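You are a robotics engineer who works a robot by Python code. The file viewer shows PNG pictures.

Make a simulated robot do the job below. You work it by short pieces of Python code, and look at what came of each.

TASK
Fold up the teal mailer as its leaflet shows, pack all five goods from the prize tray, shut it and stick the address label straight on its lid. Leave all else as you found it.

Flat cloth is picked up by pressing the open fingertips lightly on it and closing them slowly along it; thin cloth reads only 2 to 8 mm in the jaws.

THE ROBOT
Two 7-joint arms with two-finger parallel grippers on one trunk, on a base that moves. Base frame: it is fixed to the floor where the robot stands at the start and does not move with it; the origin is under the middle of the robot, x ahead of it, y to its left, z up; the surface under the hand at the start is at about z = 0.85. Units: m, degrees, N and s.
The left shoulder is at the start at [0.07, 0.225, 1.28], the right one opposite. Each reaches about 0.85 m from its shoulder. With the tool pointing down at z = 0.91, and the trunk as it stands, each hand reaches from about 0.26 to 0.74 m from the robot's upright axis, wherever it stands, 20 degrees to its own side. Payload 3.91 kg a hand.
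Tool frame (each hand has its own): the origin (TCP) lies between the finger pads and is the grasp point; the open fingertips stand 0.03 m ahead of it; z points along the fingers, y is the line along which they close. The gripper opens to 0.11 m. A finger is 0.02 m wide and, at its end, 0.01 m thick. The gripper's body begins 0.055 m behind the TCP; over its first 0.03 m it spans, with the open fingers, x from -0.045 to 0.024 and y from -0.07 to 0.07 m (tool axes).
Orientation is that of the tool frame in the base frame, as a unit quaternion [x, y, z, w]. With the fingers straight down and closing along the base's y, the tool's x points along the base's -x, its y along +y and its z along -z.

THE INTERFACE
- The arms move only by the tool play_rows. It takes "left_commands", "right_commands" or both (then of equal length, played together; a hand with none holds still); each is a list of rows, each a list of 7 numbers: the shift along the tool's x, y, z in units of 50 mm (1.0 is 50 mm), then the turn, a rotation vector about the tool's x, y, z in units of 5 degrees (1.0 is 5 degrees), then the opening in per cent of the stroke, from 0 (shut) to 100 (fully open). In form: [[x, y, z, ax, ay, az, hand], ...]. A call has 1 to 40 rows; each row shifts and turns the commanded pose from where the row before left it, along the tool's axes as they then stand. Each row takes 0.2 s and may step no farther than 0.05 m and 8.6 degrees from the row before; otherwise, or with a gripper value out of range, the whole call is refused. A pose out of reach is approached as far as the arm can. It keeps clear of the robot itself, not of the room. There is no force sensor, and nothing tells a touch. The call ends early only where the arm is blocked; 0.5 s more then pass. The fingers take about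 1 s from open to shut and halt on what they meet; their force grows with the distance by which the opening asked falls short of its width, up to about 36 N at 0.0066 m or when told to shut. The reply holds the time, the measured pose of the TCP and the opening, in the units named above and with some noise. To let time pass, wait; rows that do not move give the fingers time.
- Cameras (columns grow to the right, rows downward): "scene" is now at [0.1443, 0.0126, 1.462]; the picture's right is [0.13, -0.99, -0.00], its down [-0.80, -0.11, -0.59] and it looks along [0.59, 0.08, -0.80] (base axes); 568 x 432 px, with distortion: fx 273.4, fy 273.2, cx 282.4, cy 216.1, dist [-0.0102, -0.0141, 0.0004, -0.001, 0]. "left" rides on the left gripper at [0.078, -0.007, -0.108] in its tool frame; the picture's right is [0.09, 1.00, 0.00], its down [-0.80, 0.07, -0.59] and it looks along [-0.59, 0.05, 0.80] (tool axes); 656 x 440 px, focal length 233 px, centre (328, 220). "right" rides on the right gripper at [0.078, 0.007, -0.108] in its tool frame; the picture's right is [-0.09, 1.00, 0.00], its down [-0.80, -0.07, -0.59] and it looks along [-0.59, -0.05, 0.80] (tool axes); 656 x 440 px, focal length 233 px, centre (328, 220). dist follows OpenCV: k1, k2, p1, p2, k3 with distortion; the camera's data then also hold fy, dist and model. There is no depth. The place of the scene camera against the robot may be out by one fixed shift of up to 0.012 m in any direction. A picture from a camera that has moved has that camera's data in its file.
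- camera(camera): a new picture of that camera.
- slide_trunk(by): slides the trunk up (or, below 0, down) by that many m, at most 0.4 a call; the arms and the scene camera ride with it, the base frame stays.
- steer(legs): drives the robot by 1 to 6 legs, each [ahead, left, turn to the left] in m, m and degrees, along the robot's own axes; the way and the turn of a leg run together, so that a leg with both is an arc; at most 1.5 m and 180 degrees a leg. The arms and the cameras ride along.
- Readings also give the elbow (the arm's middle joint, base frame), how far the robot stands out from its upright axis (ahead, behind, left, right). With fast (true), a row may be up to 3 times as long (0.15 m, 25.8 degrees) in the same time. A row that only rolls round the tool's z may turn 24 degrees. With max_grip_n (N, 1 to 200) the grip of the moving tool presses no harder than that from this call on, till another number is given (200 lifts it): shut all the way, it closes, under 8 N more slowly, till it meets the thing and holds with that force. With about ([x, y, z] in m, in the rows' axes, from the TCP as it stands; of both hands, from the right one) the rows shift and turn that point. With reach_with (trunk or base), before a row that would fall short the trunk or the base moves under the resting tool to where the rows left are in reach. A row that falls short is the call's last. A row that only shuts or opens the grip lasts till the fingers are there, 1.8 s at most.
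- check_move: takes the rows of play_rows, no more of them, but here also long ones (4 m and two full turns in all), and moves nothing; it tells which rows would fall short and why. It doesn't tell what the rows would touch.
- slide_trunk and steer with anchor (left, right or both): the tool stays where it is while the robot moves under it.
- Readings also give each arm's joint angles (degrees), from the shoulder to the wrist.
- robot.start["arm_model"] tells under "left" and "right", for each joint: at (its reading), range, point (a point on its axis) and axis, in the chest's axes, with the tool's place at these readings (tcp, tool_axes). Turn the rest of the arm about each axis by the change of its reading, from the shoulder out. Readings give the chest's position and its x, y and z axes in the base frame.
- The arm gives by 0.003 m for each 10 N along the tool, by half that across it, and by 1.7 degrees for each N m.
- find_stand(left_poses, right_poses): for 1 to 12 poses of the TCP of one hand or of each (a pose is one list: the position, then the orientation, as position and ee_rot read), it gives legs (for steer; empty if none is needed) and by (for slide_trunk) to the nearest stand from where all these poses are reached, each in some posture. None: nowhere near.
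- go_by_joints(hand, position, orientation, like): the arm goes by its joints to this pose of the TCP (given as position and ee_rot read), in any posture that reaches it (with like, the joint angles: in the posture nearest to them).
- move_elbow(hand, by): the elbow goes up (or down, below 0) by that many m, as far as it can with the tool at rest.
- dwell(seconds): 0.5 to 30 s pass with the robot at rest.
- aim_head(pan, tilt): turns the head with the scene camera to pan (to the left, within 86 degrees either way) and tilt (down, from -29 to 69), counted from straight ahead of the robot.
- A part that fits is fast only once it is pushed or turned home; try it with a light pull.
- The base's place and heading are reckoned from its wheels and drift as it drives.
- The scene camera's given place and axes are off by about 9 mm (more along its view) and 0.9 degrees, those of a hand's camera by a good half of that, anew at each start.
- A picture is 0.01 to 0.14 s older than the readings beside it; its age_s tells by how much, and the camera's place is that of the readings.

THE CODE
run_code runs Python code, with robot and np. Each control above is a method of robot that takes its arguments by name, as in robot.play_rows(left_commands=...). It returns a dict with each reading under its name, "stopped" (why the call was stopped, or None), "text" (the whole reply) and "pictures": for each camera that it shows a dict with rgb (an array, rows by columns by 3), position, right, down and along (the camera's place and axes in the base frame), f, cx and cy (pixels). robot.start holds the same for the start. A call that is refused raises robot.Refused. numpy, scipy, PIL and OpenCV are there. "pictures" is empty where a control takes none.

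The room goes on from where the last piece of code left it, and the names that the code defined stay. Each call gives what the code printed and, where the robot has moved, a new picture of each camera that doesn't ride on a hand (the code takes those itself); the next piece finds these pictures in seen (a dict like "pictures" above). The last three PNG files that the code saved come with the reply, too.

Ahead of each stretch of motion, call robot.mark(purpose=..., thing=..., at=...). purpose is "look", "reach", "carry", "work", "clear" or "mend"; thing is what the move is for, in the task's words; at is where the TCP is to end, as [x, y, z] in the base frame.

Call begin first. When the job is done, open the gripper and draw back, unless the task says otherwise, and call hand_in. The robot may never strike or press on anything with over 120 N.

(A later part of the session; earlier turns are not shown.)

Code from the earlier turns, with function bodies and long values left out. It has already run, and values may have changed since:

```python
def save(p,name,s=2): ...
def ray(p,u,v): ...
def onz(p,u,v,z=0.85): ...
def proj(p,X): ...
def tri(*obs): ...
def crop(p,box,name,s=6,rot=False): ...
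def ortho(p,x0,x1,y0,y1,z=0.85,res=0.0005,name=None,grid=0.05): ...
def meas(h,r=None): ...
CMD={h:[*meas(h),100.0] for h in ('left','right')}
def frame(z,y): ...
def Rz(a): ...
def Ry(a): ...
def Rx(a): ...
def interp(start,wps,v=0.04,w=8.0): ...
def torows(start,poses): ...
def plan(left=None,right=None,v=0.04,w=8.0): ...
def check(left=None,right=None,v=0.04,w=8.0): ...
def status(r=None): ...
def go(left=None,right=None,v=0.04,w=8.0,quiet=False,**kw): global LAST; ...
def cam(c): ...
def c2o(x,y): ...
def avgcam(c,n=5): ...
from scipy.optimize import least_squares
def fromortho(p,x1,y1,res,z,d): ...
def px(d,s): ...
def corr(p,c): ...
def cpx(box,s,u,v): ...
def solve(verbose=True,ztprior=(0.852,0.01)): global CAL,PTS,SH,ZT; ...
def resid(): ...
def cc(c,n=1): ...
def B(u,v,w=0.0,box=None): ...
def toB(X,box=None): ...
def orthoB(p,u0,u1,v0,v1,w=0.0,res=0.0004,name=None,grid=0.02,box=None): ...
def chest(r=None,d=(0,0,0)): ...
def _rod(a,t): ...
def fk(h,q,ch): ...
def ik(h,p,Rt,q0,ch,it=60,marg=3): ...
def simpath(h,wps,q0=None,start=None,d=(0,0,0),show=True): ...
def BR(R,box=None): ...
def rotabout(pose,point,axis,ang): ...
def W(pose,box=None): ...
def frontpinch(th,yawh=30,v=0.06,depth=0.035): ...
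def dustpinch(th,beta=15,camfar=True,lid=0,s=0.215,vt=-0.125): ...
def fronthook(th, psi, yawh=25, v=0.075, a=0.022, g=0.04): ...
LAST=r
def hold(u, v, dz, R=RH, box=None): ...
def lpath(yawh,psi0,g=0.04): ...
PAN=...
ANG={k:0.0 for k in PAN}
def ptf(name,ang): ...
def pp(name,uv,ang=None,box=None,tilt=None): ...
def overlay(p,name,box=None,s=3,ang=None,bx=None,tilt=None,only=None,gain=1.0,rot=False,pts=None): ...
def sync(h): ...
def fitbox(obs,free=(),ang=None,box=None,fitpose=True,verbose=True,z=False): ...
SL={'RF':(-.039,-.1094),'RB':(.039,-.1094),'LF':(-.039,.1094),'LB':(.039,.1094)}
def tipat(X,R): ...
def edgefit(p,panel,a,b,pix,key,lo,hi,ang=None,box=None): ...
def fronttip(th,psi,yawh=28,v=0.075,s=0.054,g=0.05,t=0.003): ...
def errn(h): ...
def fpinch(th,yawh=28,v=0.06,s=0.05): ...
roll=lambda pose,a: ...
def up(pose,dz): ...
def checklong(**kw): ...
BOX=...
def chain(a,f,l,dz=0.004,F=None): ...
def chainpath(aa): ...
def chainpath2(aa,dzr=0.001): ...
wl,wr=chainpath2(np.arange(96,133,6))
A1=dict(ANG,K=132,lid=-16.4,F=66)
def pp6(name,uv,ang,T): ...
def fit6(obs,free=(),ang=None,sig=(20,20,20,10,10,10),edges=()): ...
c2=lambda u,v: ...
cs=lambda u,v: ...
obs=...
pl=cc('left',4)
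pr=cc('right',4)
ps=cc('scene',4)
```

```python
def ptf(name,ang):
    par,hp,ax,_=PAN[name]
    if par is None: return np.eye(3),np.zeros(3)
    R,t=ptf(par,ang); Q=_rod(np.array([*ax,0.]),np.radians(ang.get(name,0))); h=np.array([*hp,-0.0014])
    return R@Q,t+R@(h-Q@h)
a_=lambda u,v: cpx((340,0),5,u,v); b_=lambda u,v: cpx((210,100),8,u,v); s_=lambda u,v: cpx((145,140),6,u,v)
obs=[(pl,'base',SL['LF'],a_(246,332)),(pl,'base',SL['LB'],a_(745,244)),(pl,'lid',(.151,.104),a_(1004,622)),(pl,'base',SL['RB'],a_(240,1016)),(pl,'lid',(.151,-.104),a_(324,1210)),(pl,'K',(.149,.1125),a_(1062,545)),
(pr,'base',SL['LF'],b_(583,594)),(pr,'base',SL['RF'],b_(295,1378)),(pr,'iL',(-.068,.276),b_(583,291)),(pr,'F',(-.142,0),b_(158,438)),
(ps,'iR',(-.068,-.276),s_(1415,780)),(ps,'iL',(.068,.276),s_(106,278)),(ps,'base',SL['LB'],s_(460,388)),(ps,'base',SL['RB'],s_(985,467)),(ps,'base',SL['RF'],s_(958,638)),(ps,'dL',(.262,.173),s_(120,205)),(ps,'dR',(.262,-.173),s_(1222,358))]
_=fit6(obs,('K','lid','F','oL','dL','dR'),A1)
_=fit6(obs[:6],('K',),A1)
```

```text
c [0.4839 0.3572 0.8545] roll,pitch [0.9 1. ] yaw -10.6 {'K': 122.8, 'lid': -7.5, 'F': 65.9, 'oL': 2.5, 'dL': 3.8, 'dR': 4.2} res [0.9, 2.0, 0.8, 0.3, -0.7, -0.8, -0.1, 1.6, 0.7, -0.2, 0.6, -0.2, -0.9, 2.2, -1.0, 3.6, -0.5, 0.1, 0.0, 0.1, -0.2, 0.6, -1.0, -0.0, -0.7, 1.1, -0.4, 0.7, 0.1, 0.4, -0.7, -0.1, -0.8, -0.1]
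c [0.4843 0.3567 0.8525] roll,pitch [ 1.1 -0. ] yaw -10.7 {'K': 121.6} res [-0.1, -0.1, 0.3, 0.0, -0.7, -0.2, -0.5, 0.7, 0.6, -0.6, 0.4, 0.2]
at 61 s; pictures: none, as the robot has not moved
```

```python
BOX=[np.array([0.484,0.357,0.8525]),-10.6]
def toBp(pose): return (toB(pose[0]),Rz(-BOX[1])*pose[1])
Rm=toBp(meas('right')); offR=np.array([-0.0013,0.0008,-0.0018])
def Kmove(K,lid,K0=122.8,l0=-7.5):
    P2=np.array([0.074,0,-0.0014]); P3=P2+Ry(-K0).apply([0.077,0,0])
    p=rotabout(Rm,P3,[0,-1,0],lid-l0); p=rotabout(p,P2,[0,-1,0],K-K0); p=W(p); return (p[0]+offR,p[1])
wr=[(*Kmove(k,l),0,1) for k,l in ((127,-10),(131,-12.5),(135,-15),(139,-17))]
print([w[0] for w in wr],CMD['right'][0])
robot.mark(purpose='work',thing='back wall of the mailer',at=list(map(float,wr[-1][0])))
go(right=wr)
print(LAST['chest position'],LAST['chest axes'])
pl=cc('left',3); pr=cc('right',3); ps=cc('scene',3)
A1=dict(ANG,K=139,lid=-17,F=66)
overlay(pl,'a.png',s=5,bx=(340,0,656,270),only=['K','lid','base'],gain=1.6,ang=A1)
overlay(ps,'c.png',s=6,bx=(145,140,400,280),gain=1.6,ang=A1)
```

```text
[array([0.4477, 0.1988, 0.9732]), array([0.442 , 0.1999, 0.969 ]), array([0.4366, 0.2009, 0.9644]), array([0.4309, 0.2019, 0.9592])] [0.4568 0.1963 0.9702]
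left p [0.3979 0.4478 0.9238] err mm [-0.2  1.4 -1.5] rot err [ 0.3  0.2 -0.8] open 0.0027 q [95.5, 74.6, -113.9, 131.5, -39.3, -4.2, 33.1]
right p [0.4328 0.2004 0.9636] err mm [ 1.9 -1.5  4.4] rot err [-0.1 -0.8 -1.1] open 0.0025 q [85.1, 64.1, -135.3, 108.8, 35.0, 38.4, -145.0]
[0.0038, 0.3027, 1.2136] [[1.0, 0.0028, -0.003], [-0.0028, 1.0, 0.0], [0.003, 0.0, 1.0]]
at 62 s; pictures: scene, a.png, c.png
```

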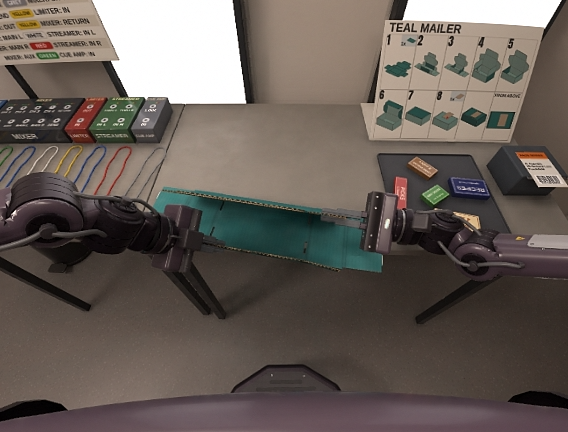

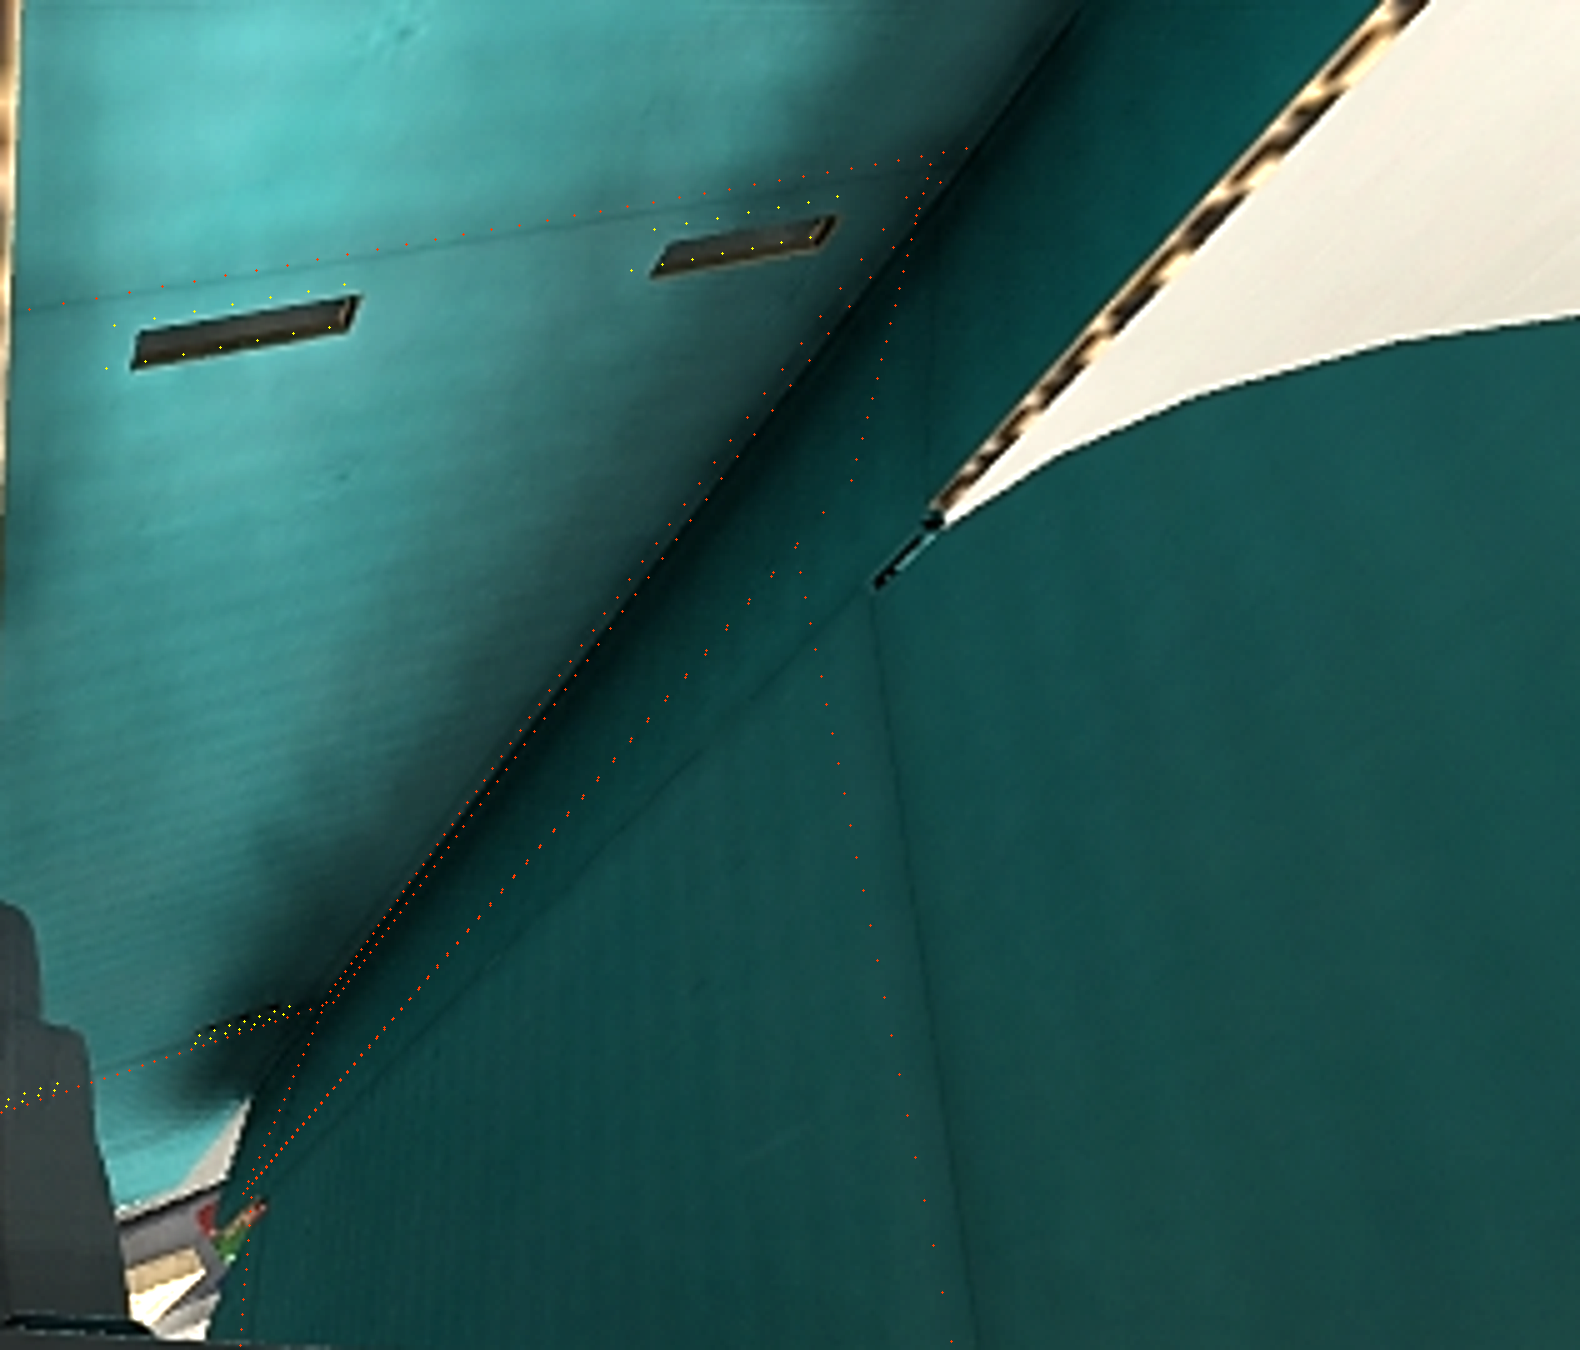

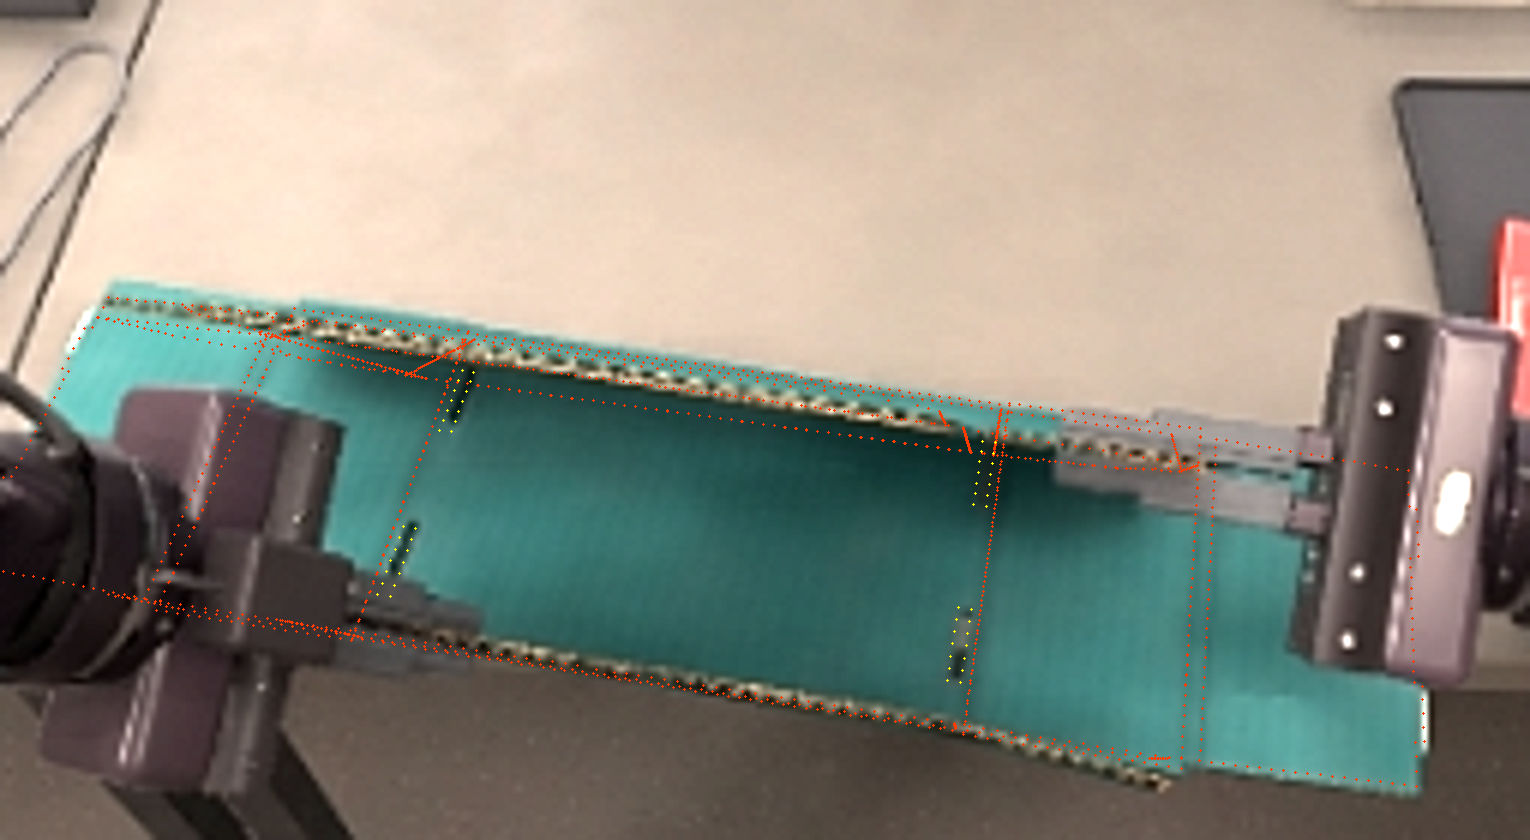

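```python
obs=[(pl,'base',SL['LF'],a_(246,332)),(pl,'base',SL['LB'],a_(743,246)),(pl,'lid',(.151,.104),a_(872,592)),(pl,'base',SL['RB'],a_(238,1016)),(pl,'lid',(.151,-.104),a_(266,1198)),(pl,'K',(.149,.1125),a_(928,512))]
_=fit6(obs,('K',),A1,edges=[])
_=fit6(obs,('K','lid'),A1,edges=[(pl,'lid',(.151,.104),(.294,.104),a_(975,1345))])
```

```text
c [0.4842 0.3563 0.852 ] roll,pitch [1. 0.] yaw -11.4 {'K': 133.0} res [-0.3, -0.0, 0.4, 0.3, -0.5, -0.6, -0.8, 1.0, 0.7, -1.2, 0.5, 0.4]
c [0.4842 0.3563 0.852 ] roll,pitch [ 1. -0.] yaw -11.4 {'K': 133.0, 'lid': -7.6} res [-0.3, -0.0, 0.4, 0.3, -0.6, -0.8, -0.8, 1.0, 0.7, -1.3, 0.5, 0.5, 0.0]
at 62 s; pictures: none, as the robot has not moved
```

```python
BOX=[np.array([0.4842,0.3563,0.852]),-11.4]
Rm=toBp(meas('right')); Lc=toBp(CMD['left'][:2])
Fnow=75-42/46*10
def Fmove(F): return W(rotabout(Lc,np.array([-0.074,0,0.002]),[0,1,0],F-Fnow))
offR=np.array([-0.0015,0.001,-0.003])
wr=[(*Kmove(k,l,133,-7.6),0,1) for k,l in ((135,-7.6),(138,-7.6),(141,-7.6))]
wl=[(*Fmove(f),0,1) for f in (62,59,58)]
go(left=wl,right=wr)
print(LAST['chest position'],LAST['chest axes'])
pl=cc('left',3); ps=cc('scene',3); pr=cc('right',2)
A1=dict(ANG,K=141,lid=-7.6,F=58)
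overlay(pl,'a.png',s=5,bx=(340,0,656,270),only=['K','lid','base'],gain=1.6,ang=A1); save(pr,'b.png',2)
```

```text
left p [0.3869 0.4492 0.9193] err mm [-1.9  0.9 -1.5] rot err [ 0.5  0.6 -0.9] open 0.0027 q [91.9, 80.3, -116.1, 135.3, -30.7, -9.9, 23.1]
right p [0.417  0.2029 0.9519] err mm [ 0.2 -1.4  5.4] rot err [ 0.5 -1.2 -1. ] open 0.0025 q [79.9, 65.3, -132.4, 110.1, 34.7, 37.7, -157.4]
[0.0029, 0.3011, 1.2121] [[1.0, 0.0028, -0.0023], [-0.0028, 1.0, -0.0002], [0.0023, 0.0002, 1.0]]
at 63 s; pictures: scene, a.png, b.png
```

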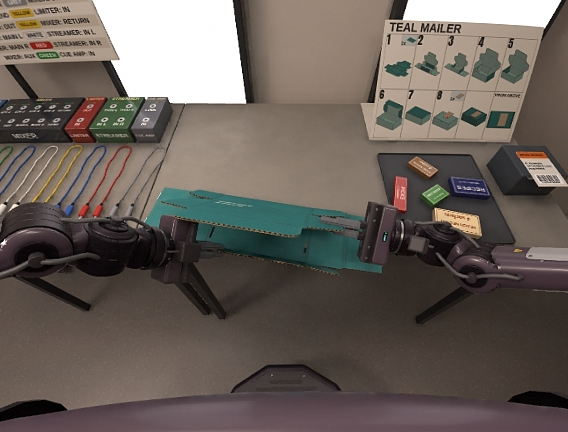

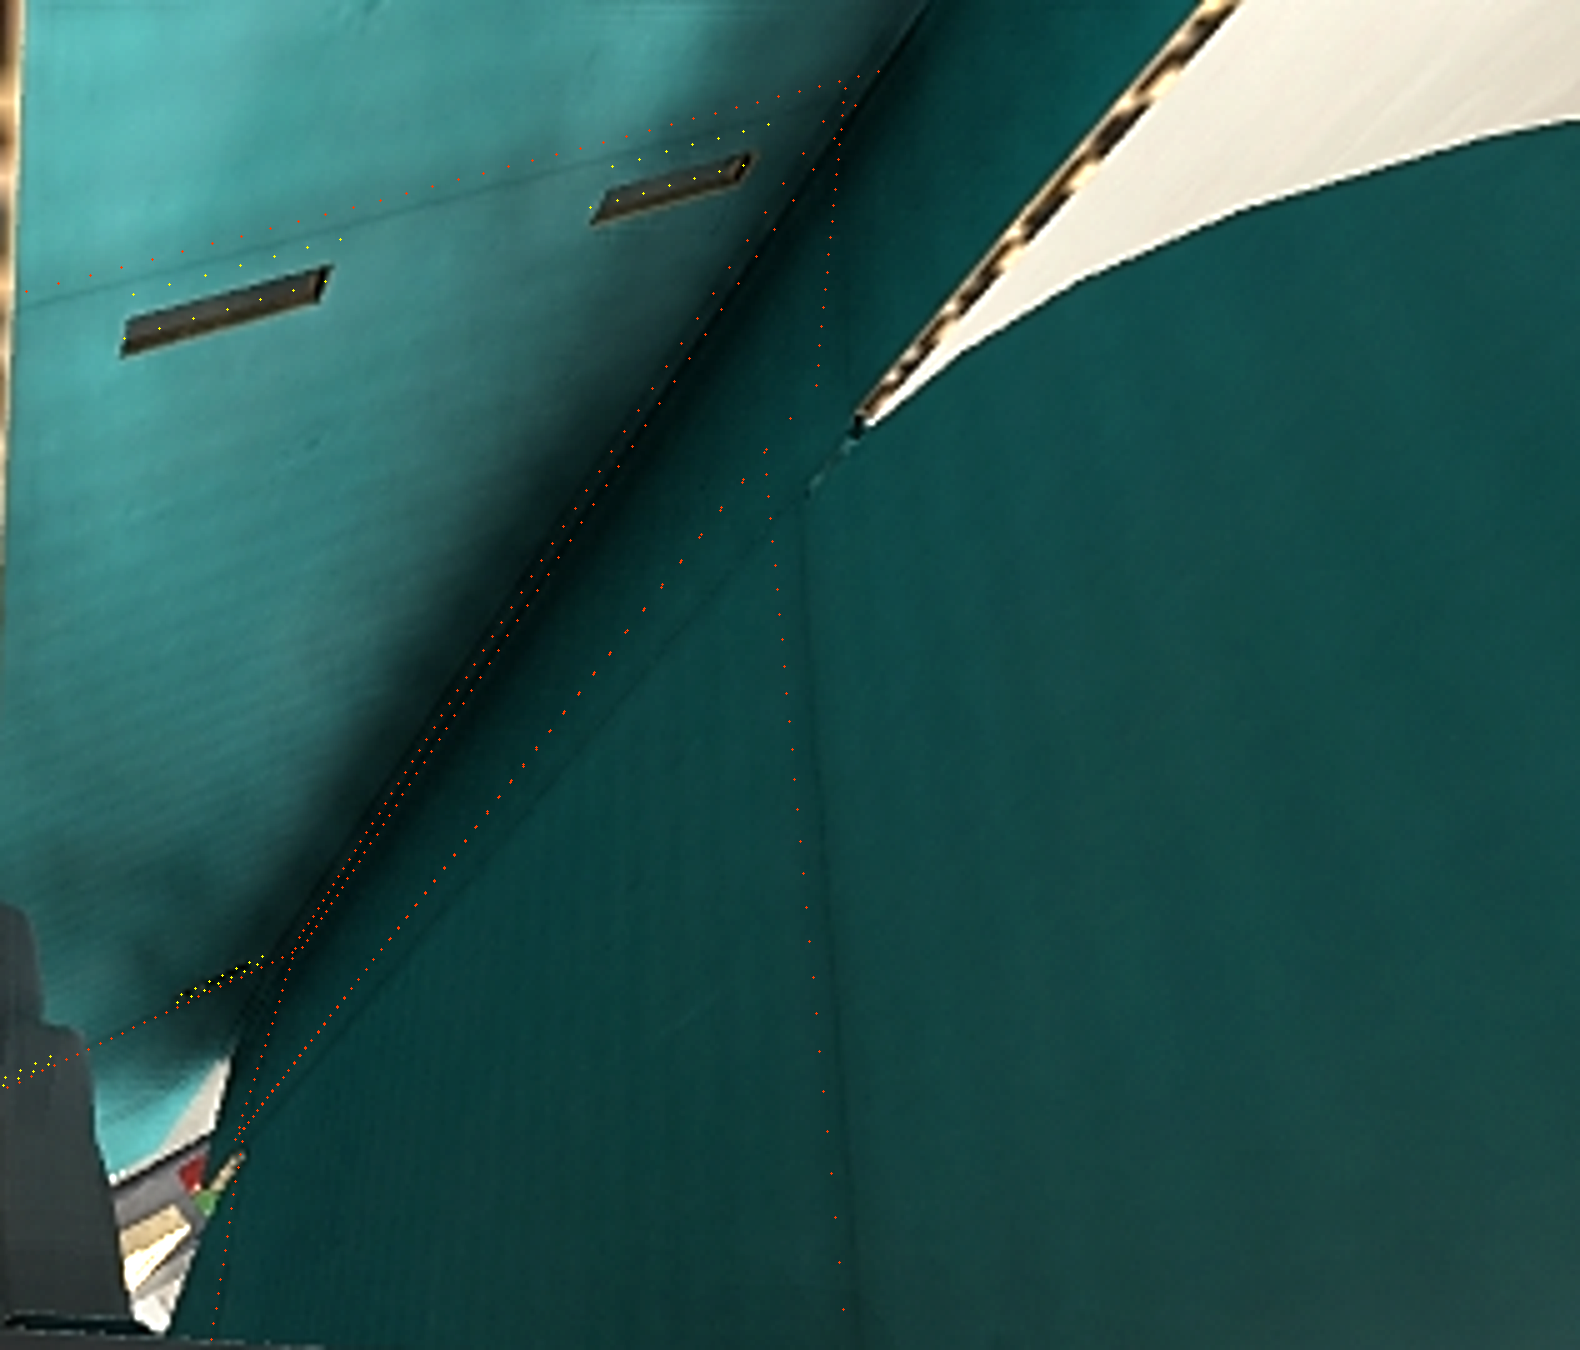

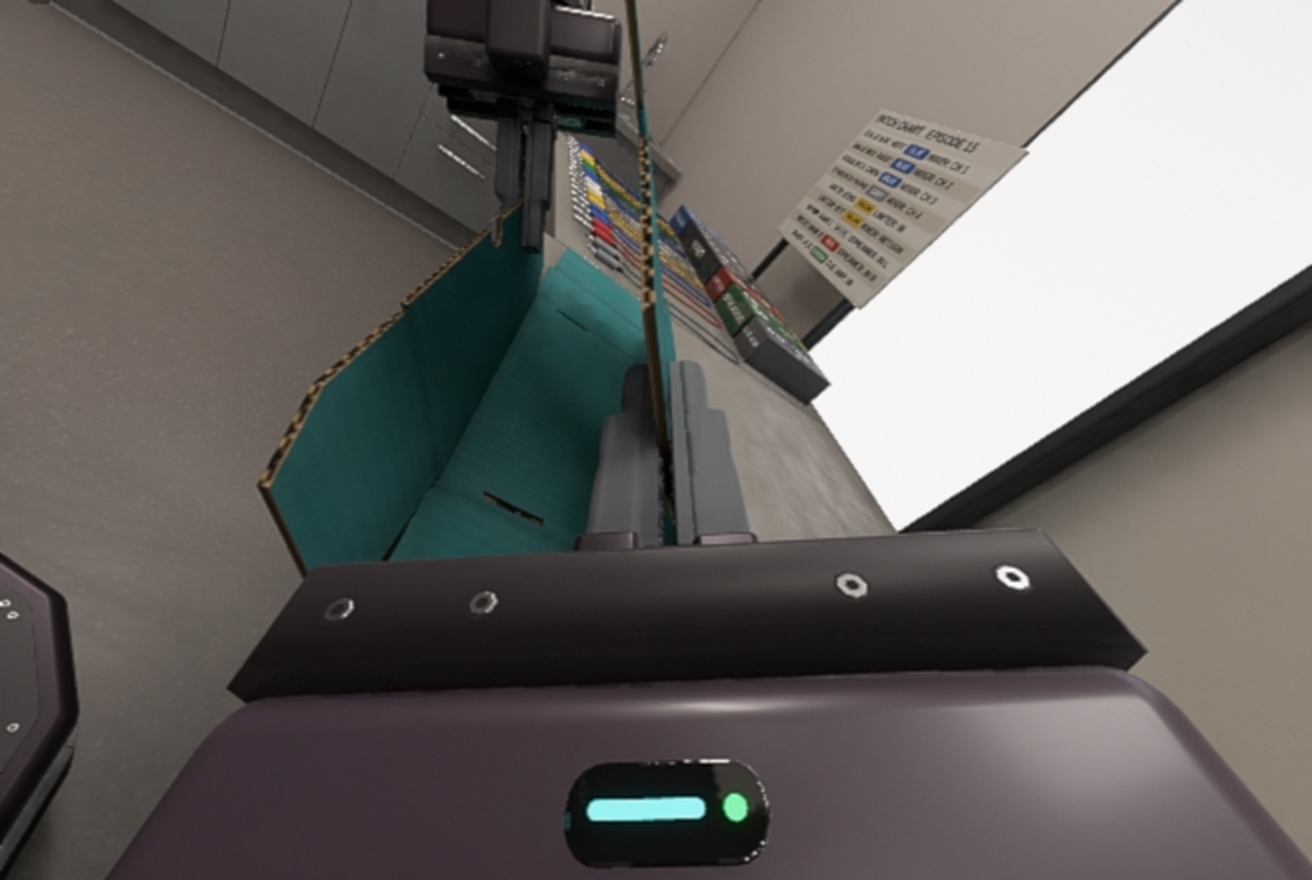

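```python
obs=[(pl,'base',SL['LF'],a_(226,311)),(pl,'base',SL['LB'],a_(672,188)),(pl,'lid',(.151,.104),a_(803,497)),(pl,'base',SL['RB'],a_(218,980)),(pl,'lid',(.151,-.104),a_(247,1150)),(pl,'K',(.149,.1125),a_(853,420))]
A1,bx=fit6(obs,('K','lid'),A1,edges=[(pl,'lid',(.151,.104),(.294,.104),a_(858,1345))])
LAST=robot.dwell(seconds=8); status()
BOX=[np.array([bx[0][0],bx[0][1],0.852]),bx[1]]
Rm=toBp(meas('right')); K0,l0=A1['K'],A1['lid']; offR=np.array([-0.0013,0.001,-0.002])
ks=np.linspace(K0,76,11)[1:]
wr=[(*Kmove(k,np.interp(k,[76,110],[0,l0]),K0,l0),0,1) for k in ks]
wl=[(*up(Fmove(np.interp(k,[90,125],[75,58])),np.interp(k,[76,110],[-0.002,0])),0,1) for k in ks]
go(left=wl,right=wr)
go(right=[(None,None,60,1)])
ANG.update(K=76,lid=0)
pl=cc('left',3); ps=cc('scene',3); pr=cc('right',2)
overlay(pl,'a.png',s=2); overlay(pr,'b.png',s=2); overlay(ps,'c.png',s=4,bx=(120,50,440,300))
```

```text
c [0.4811 0.3559 0.8534] roll,pitch [ 0.6 -0.2] yaw -11.6 {'K': 136.7, 'lid': -2.1} res [-0.3, 0.0, 0.5, 0.2, -0.5, -0.3, -1.4, 1.3, 1.0, -1.3, 0.3, 0.2, 0.0]
left p [0.387  0.4491 0.9192] err mm [-1.8  0.8 -1.6] rot err [ 0.6  0.6 -1.1] open 0.0027 q [91.9, 80.3, -116.1, 135.4, -30.7, -9.9, 23.1]
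right p [0.4176 0.2044 0.9519] err mm [0.8 0.1 5.4] rot err [ 0.4 -1.2 -0.8] open 0.0025 q [80.0, 65.2, -132.5, 110.0, 34.5, 37.9, -157.5]
left p [0.4072 0.4456 0.9279] err mm [0.4 1.6 1. ] rot err [ 0.   0.2 -0.8] open 0.0027 q [96.8, 68.0, -110.4, 125.5, -47.4, 4.3, 41.0]
right p [0.5534 0.1762 0.9971] err mm [ 0.1 -1.   6.2] rot err [-0.2 -0.2 -0. ] open 0.0019 q [74.1, 58.8, -107.9, 89.5, 23.3, 46.5, -86.4]
left p [0.4072 0.4458 0.9257] err mm [ 0.4  1.8 -1.2] rot err [-0.1 -0.2 -0.4] open 0.0027 q [98.0, 68.1, -112.4, 125.8, -46.1, 3.6, 41.1]
right p [0.5522 0.1767 0.9937] err mm [-1.1 -0.5  2.8] rot err [0.5 0.  0.1] open 0.0664 q [72.8, 58.3, -107.5, 88.8, 24.5, 47.1, -86.1]
at 76 s; pictures: scene, a.png, b.png, c.png
```

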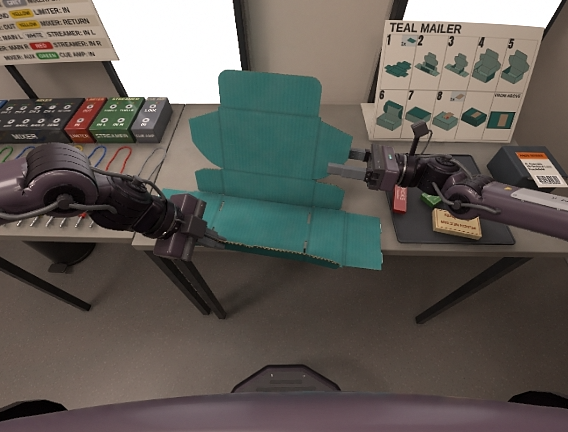

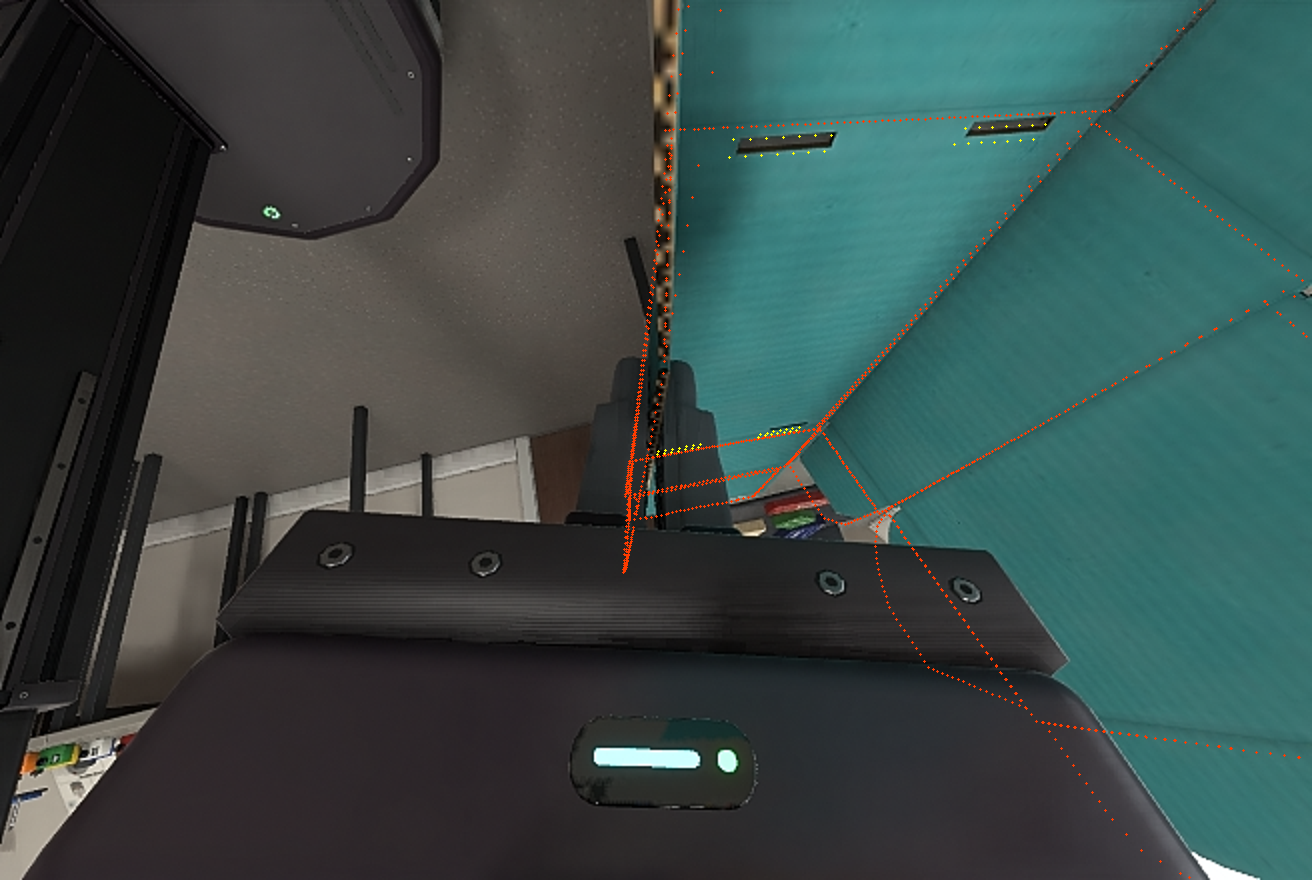

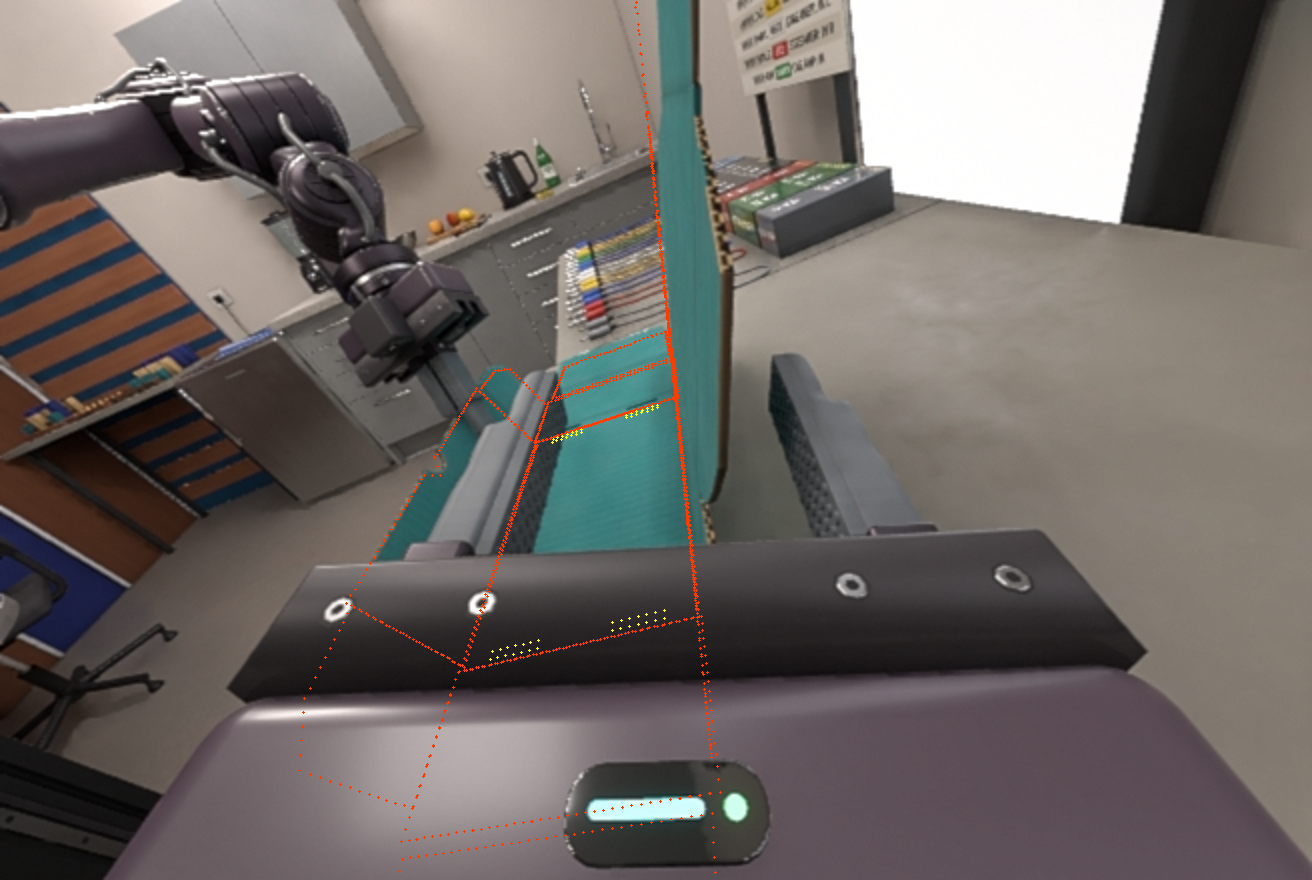

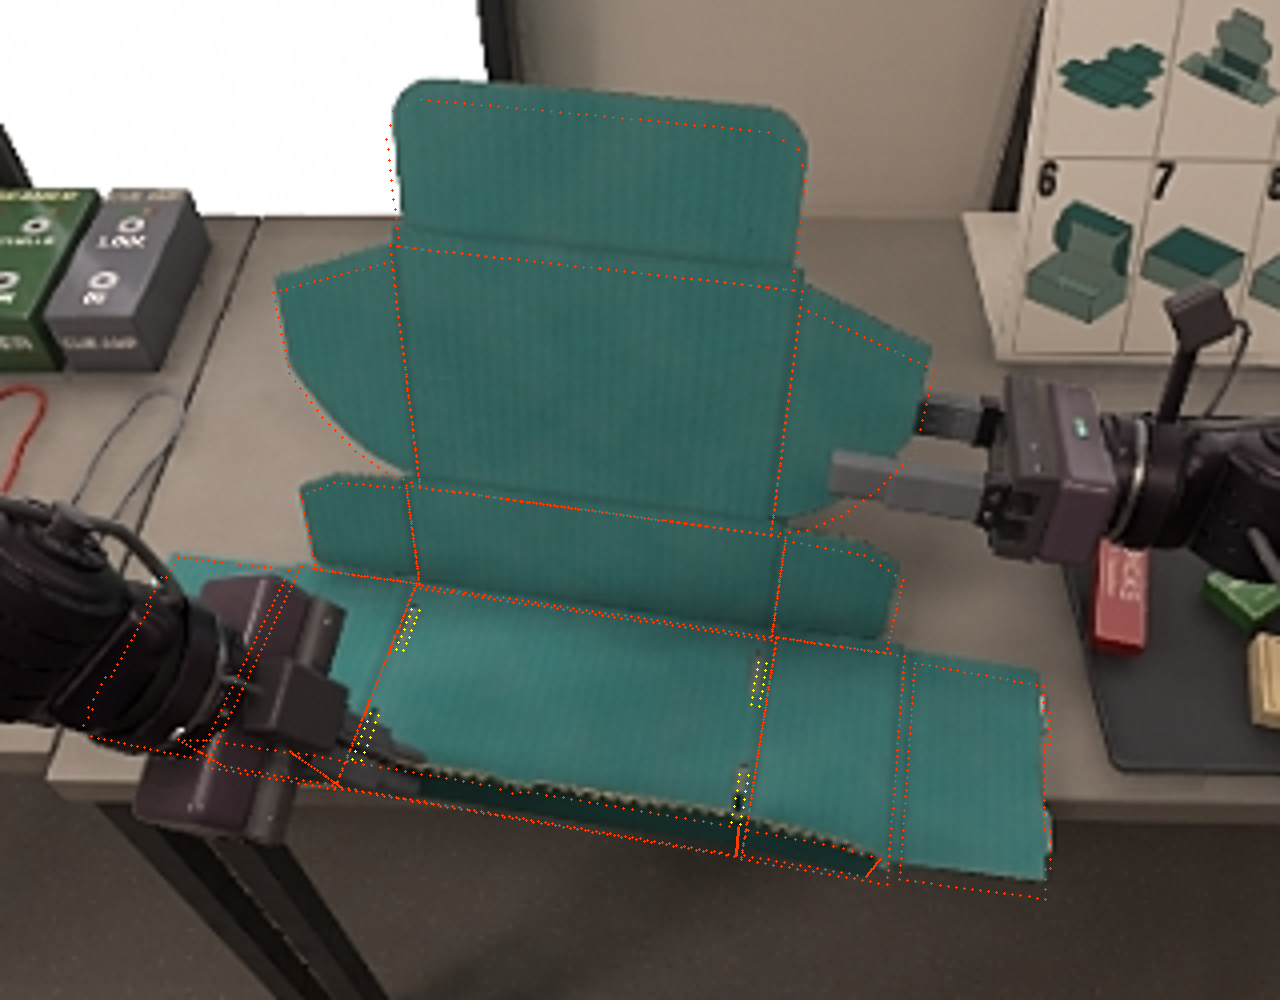

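```python
cs=lambda u,v: cpx((120,50),4,u,v)
obs=[(pl,'base',SL['LF'],c2(787,143)),(pl,'base',SL['LB'],c2(1009,126)),(pl,'base',SL['RB'],c2(789,427)),(pl,'lid',(.151,-.104),c2(900,506)),(pl,'lid',(.151,.104),c2(1300,293)),
(ps,'iR',(-.068,-.276),cs(1045,880)),(ps,'iR',(.068,-.276),cs(1040,671)),(ps,'iL',(.068,.276),cs(172,553)),(ps,'dL',(.262,.173),cs(275,277)),(ps,'dR',(.262,-.173),cs(932,349)),(ps,'lid',(.294,-.104),cs(804,271)),(ps,'eKL',(.133,.182),cs(300,486)),(ps,'eKR',(.133,-.182),cs(898,565)),(ps,'eFR',(-.133,-.182),cs(877,858)),
(pr,'dR',(.262,-.173),c2(722,268))]
ANG,bx=fit6(obs,('K','lid','F','eKL','eKR','eFR','dR','dL'),ANG,sig=(20,20,1,0.3,0.3,10))
BOX=[bx[0],bx[1]]
overlay(pl,'a.png',s=2); overlay(ps,'c.png',s=4,bx=(120,50,440,300))
```

```text
c [0.4853 0.3573 0.8531] roll,pitch [ 0.1 -0.2] yaw -10.4 {'K': 73.0, 'lid': -9.7, 'F': 81.9, 'eKL': -4.9, 'eKR': 0.6, 'eFR': -11.9, 'dR': 19.2, 'dL': 14.4} res [0.2, 0.1, 1.9, 0.5, -0.5, 1.4, 0.6, -0.0, -1.4, -0.6, -0.4, 0.2, -0.7, -0.1, -0.4, 1.0, 0.5, 0.4, -3.6, -0.7, -1.4, -2.9, -0.1, -0.1, -0.3, -0.0, 0.1, 0.0, -0.0, 0.5]
at 76 s; pictures: a.png, c.png
```

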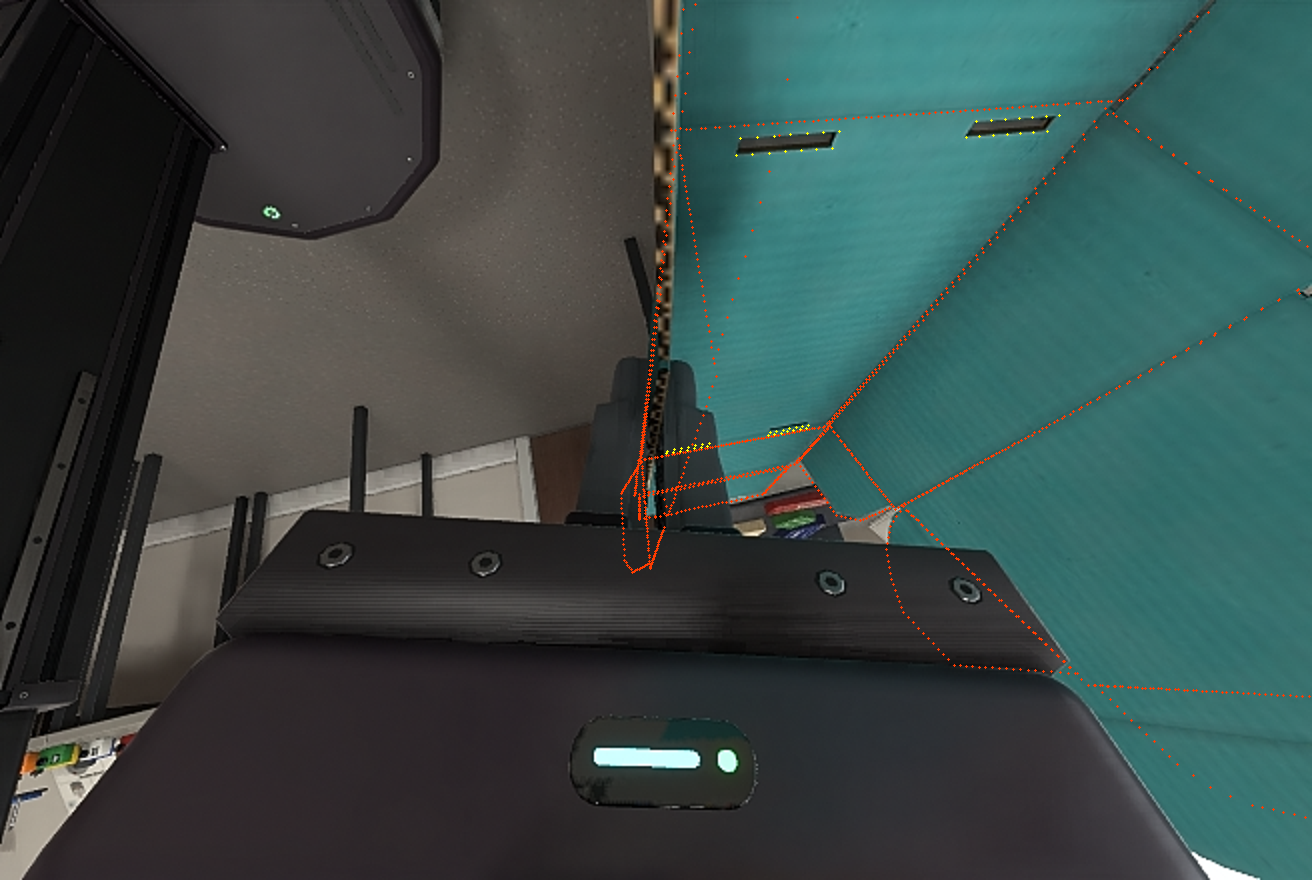

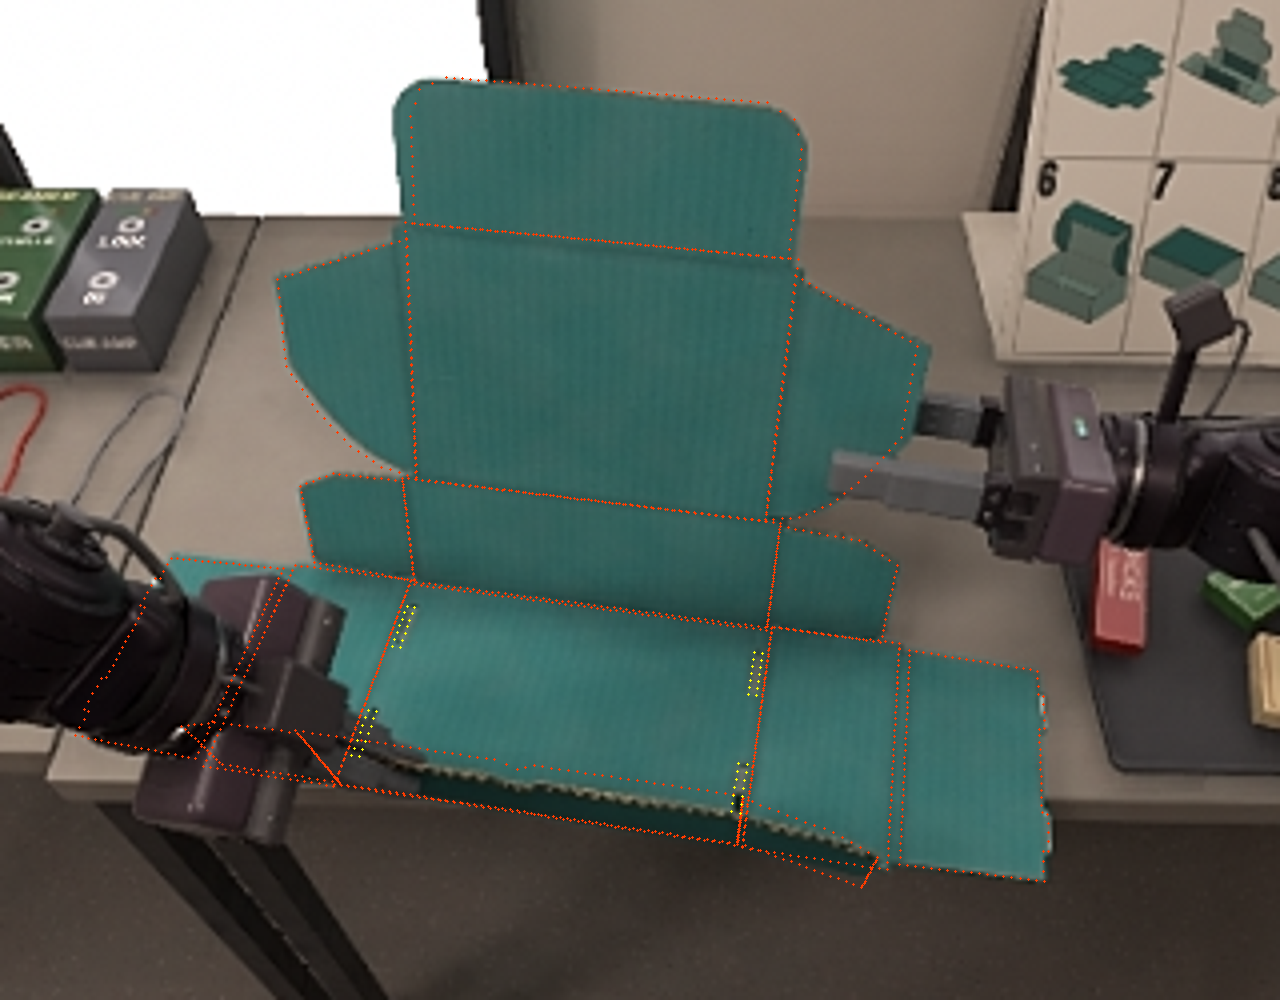

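```python
ANG.update(K=73,lid=-2.5,F=75,dR=0,dL=0,eFR=-3,eKL=-3,eKR=0,eFL=-3); BOX[0][2]=0.8525
def pb(name,X,ang):
    R,t=ptf(name,ang); return R@np.array(X,float)+t
def touch(name,uv,ang,R,pts,side=-1,gap=0.0,tau=0.002):
    """TCP (box frame) so that the nearest of pts touches the panel at uv; side -1 outer face, +1 inner"""
    Rp,_=ptf(name,ang); n=Rp[:,2]*side; c=pb(name,[uv[0],uv[1],(-0.0028 if side<0 else 0.0)+side*gap],ang)
    Q=R.apply(np.array(pts,float)); d=Q@n; w=np.exp(-(d-d.min())/tau); w/=w.sum(); q=w@Q
    return (c-q+n*(q@n-d.min()),R)
TIPS=[(x,y,0.0305) for x in (-.01,.01) for y in (-.009,.009)]
def sideR(s,e,yaw=0):
    """hand on side s (+1 left, -1 right) pointing inward, e below level, camera up, jaws along u"""
    return Rz(yaw)*frame([0,-s*np.cos(np.radians(e)),-np.sin(np.radians(e))],[-s,0,0])
def earpath(nm,s,angs,e=32,r=0.056,sh=0.03,ang=None,gap=0.0):
    f=1 if nm=='K' else -1; key='e'+nm+('L' if s>0 else 'R'); out=[]
    for a in angs:
        A=dict(ang or ANG); A[key]=a
        out.append((*W(touch(key,(f*(0.074+sh),s*(0.1125+r)),A,sideR(s,e),TIPS,gap=gap)),0,1))
    return out
sync('right')
cur,Rc=CMD['right'][:2]
eb=earpath('K',-1,np.arange(0,141,10)); st=earpath('K',-1,[0],gap=0.012)[0]
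vdir=Rz(BOX[1]).apply([0,1,0])
wr=[(cur+Rc.apply([0,0.004,-0.055]),Rc,55,2),(st[0]-vdir*0.04+[0,0,0.02],st[1],0,6),(*st[:3],2)]
for w in wr+eb[::2]: print(np.round(toB(w[0]+w[1].apply([0,0,0.03])),3))
ef=earpath('F',-1,np.arange(0,141,10)); sf=earpath('F',-1,[0],gap=0.012)[0]
checklong(right=wr+eb[::2]+[(sf[0]-vdir*0.04,sf[1],0),sf]+ef[::2])
```

```text
[ 0.101 -0.191  0.14 ]
[ 0.105 -0.213  0.036]
[ 0.105 -0.173  0.016]
[ 0.093 -0.173  0.02 ]
[ 0.075 -0.171  0.025]
[ 0.058 -0.162  0.029]
[ 0.046 -0.148  0.033]
[ 0.036 -0.13   0.035]
[ 0.024 -0.11   0.035]
[ 0.027 -0.091  0.034]
[ 0.038 -0.075  0.033]
every row is in reach
at 76 s; pictures: scene
```

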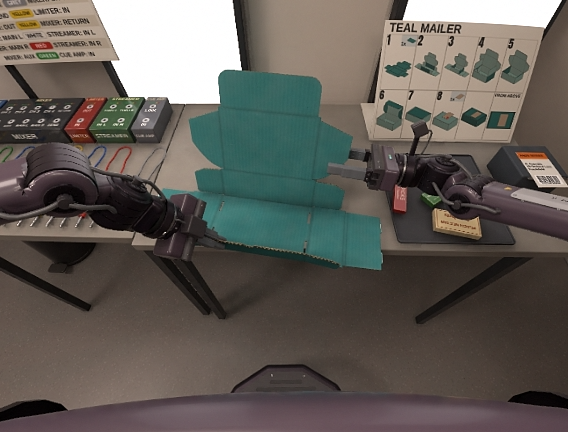

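```python
SH_=0.034
eb=earpath('K',-1,np.arange(0,141,14),sh=SH_); st=earpath('K',-1,[0],gap=0.012,sh=SH_)[0]
wr=[(cur+Rc.apply([0,0.004,-0.055]),Rc,55,2),(st[0]-vdir*0.04+[0,0,0.02],st[1],0,6),(*st[:3],2)]
robot.mark(purpose='reach',thing='right back ear of the mailer',at=list(map(float,st[0])))
go(right=wr)
sync('right')
robot.mark(purpose='work',thing='right back ear of the mailer',at=list(map(float,eb[-1][0])))
go(right=eb)
A1=dict(ANG,eKR=140)
pl=cc('left',3); ps=cc('scene',3); pr=cc('right',2)
overlay(pl,'a.png',s=5,bx=(340,120,560,280),ang=A1,only=['K','eKR','base']); overlay(pr,'b.png',s=2,ang=A1,only=['K','eKR','base']); overlay(ps,'c.png',s=6,bx=(220,140,420,290),ang=A1)
```

```text
left p [0.4071 0.4457 0.9256] err mm [ 0.3  1.7 -1.3] rot err [-0.2 -0.2 -0.4] open 0.0027 q [98.1, 68.2, -112.3, 126.0, -46.3, 3.7, 41.2]
right p [0.5561 0.1413 0.8883] err mm [ 2.3 -1.3 -0.3] rot err [-0.2  0.1 -0.2] open 0.0 q [89.6, 53.4, -124.0, 85.9, -6.8, 38.9, -117.1]
left p [0.4069 0.4461 0.9255] err mm [ 0.1  2.1 -1.4] rot err [ 0.1 -0.  -0.1] open 0.0027 q [98.1, 68.1, -112.2, 125.9, -46.5, 3.7, 41.5]
right p [0.5051 0.2516 0.9062] err mm [-0.6 -0.2  0.9] rot err [-0.  -0.1  0.1] open 0.0 q [88.7, 50.1, -119.9, 101.2, -7.6, 21.0, -112.9]
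at 81 s; pictures: scene, a.png, b.png, c.png
```

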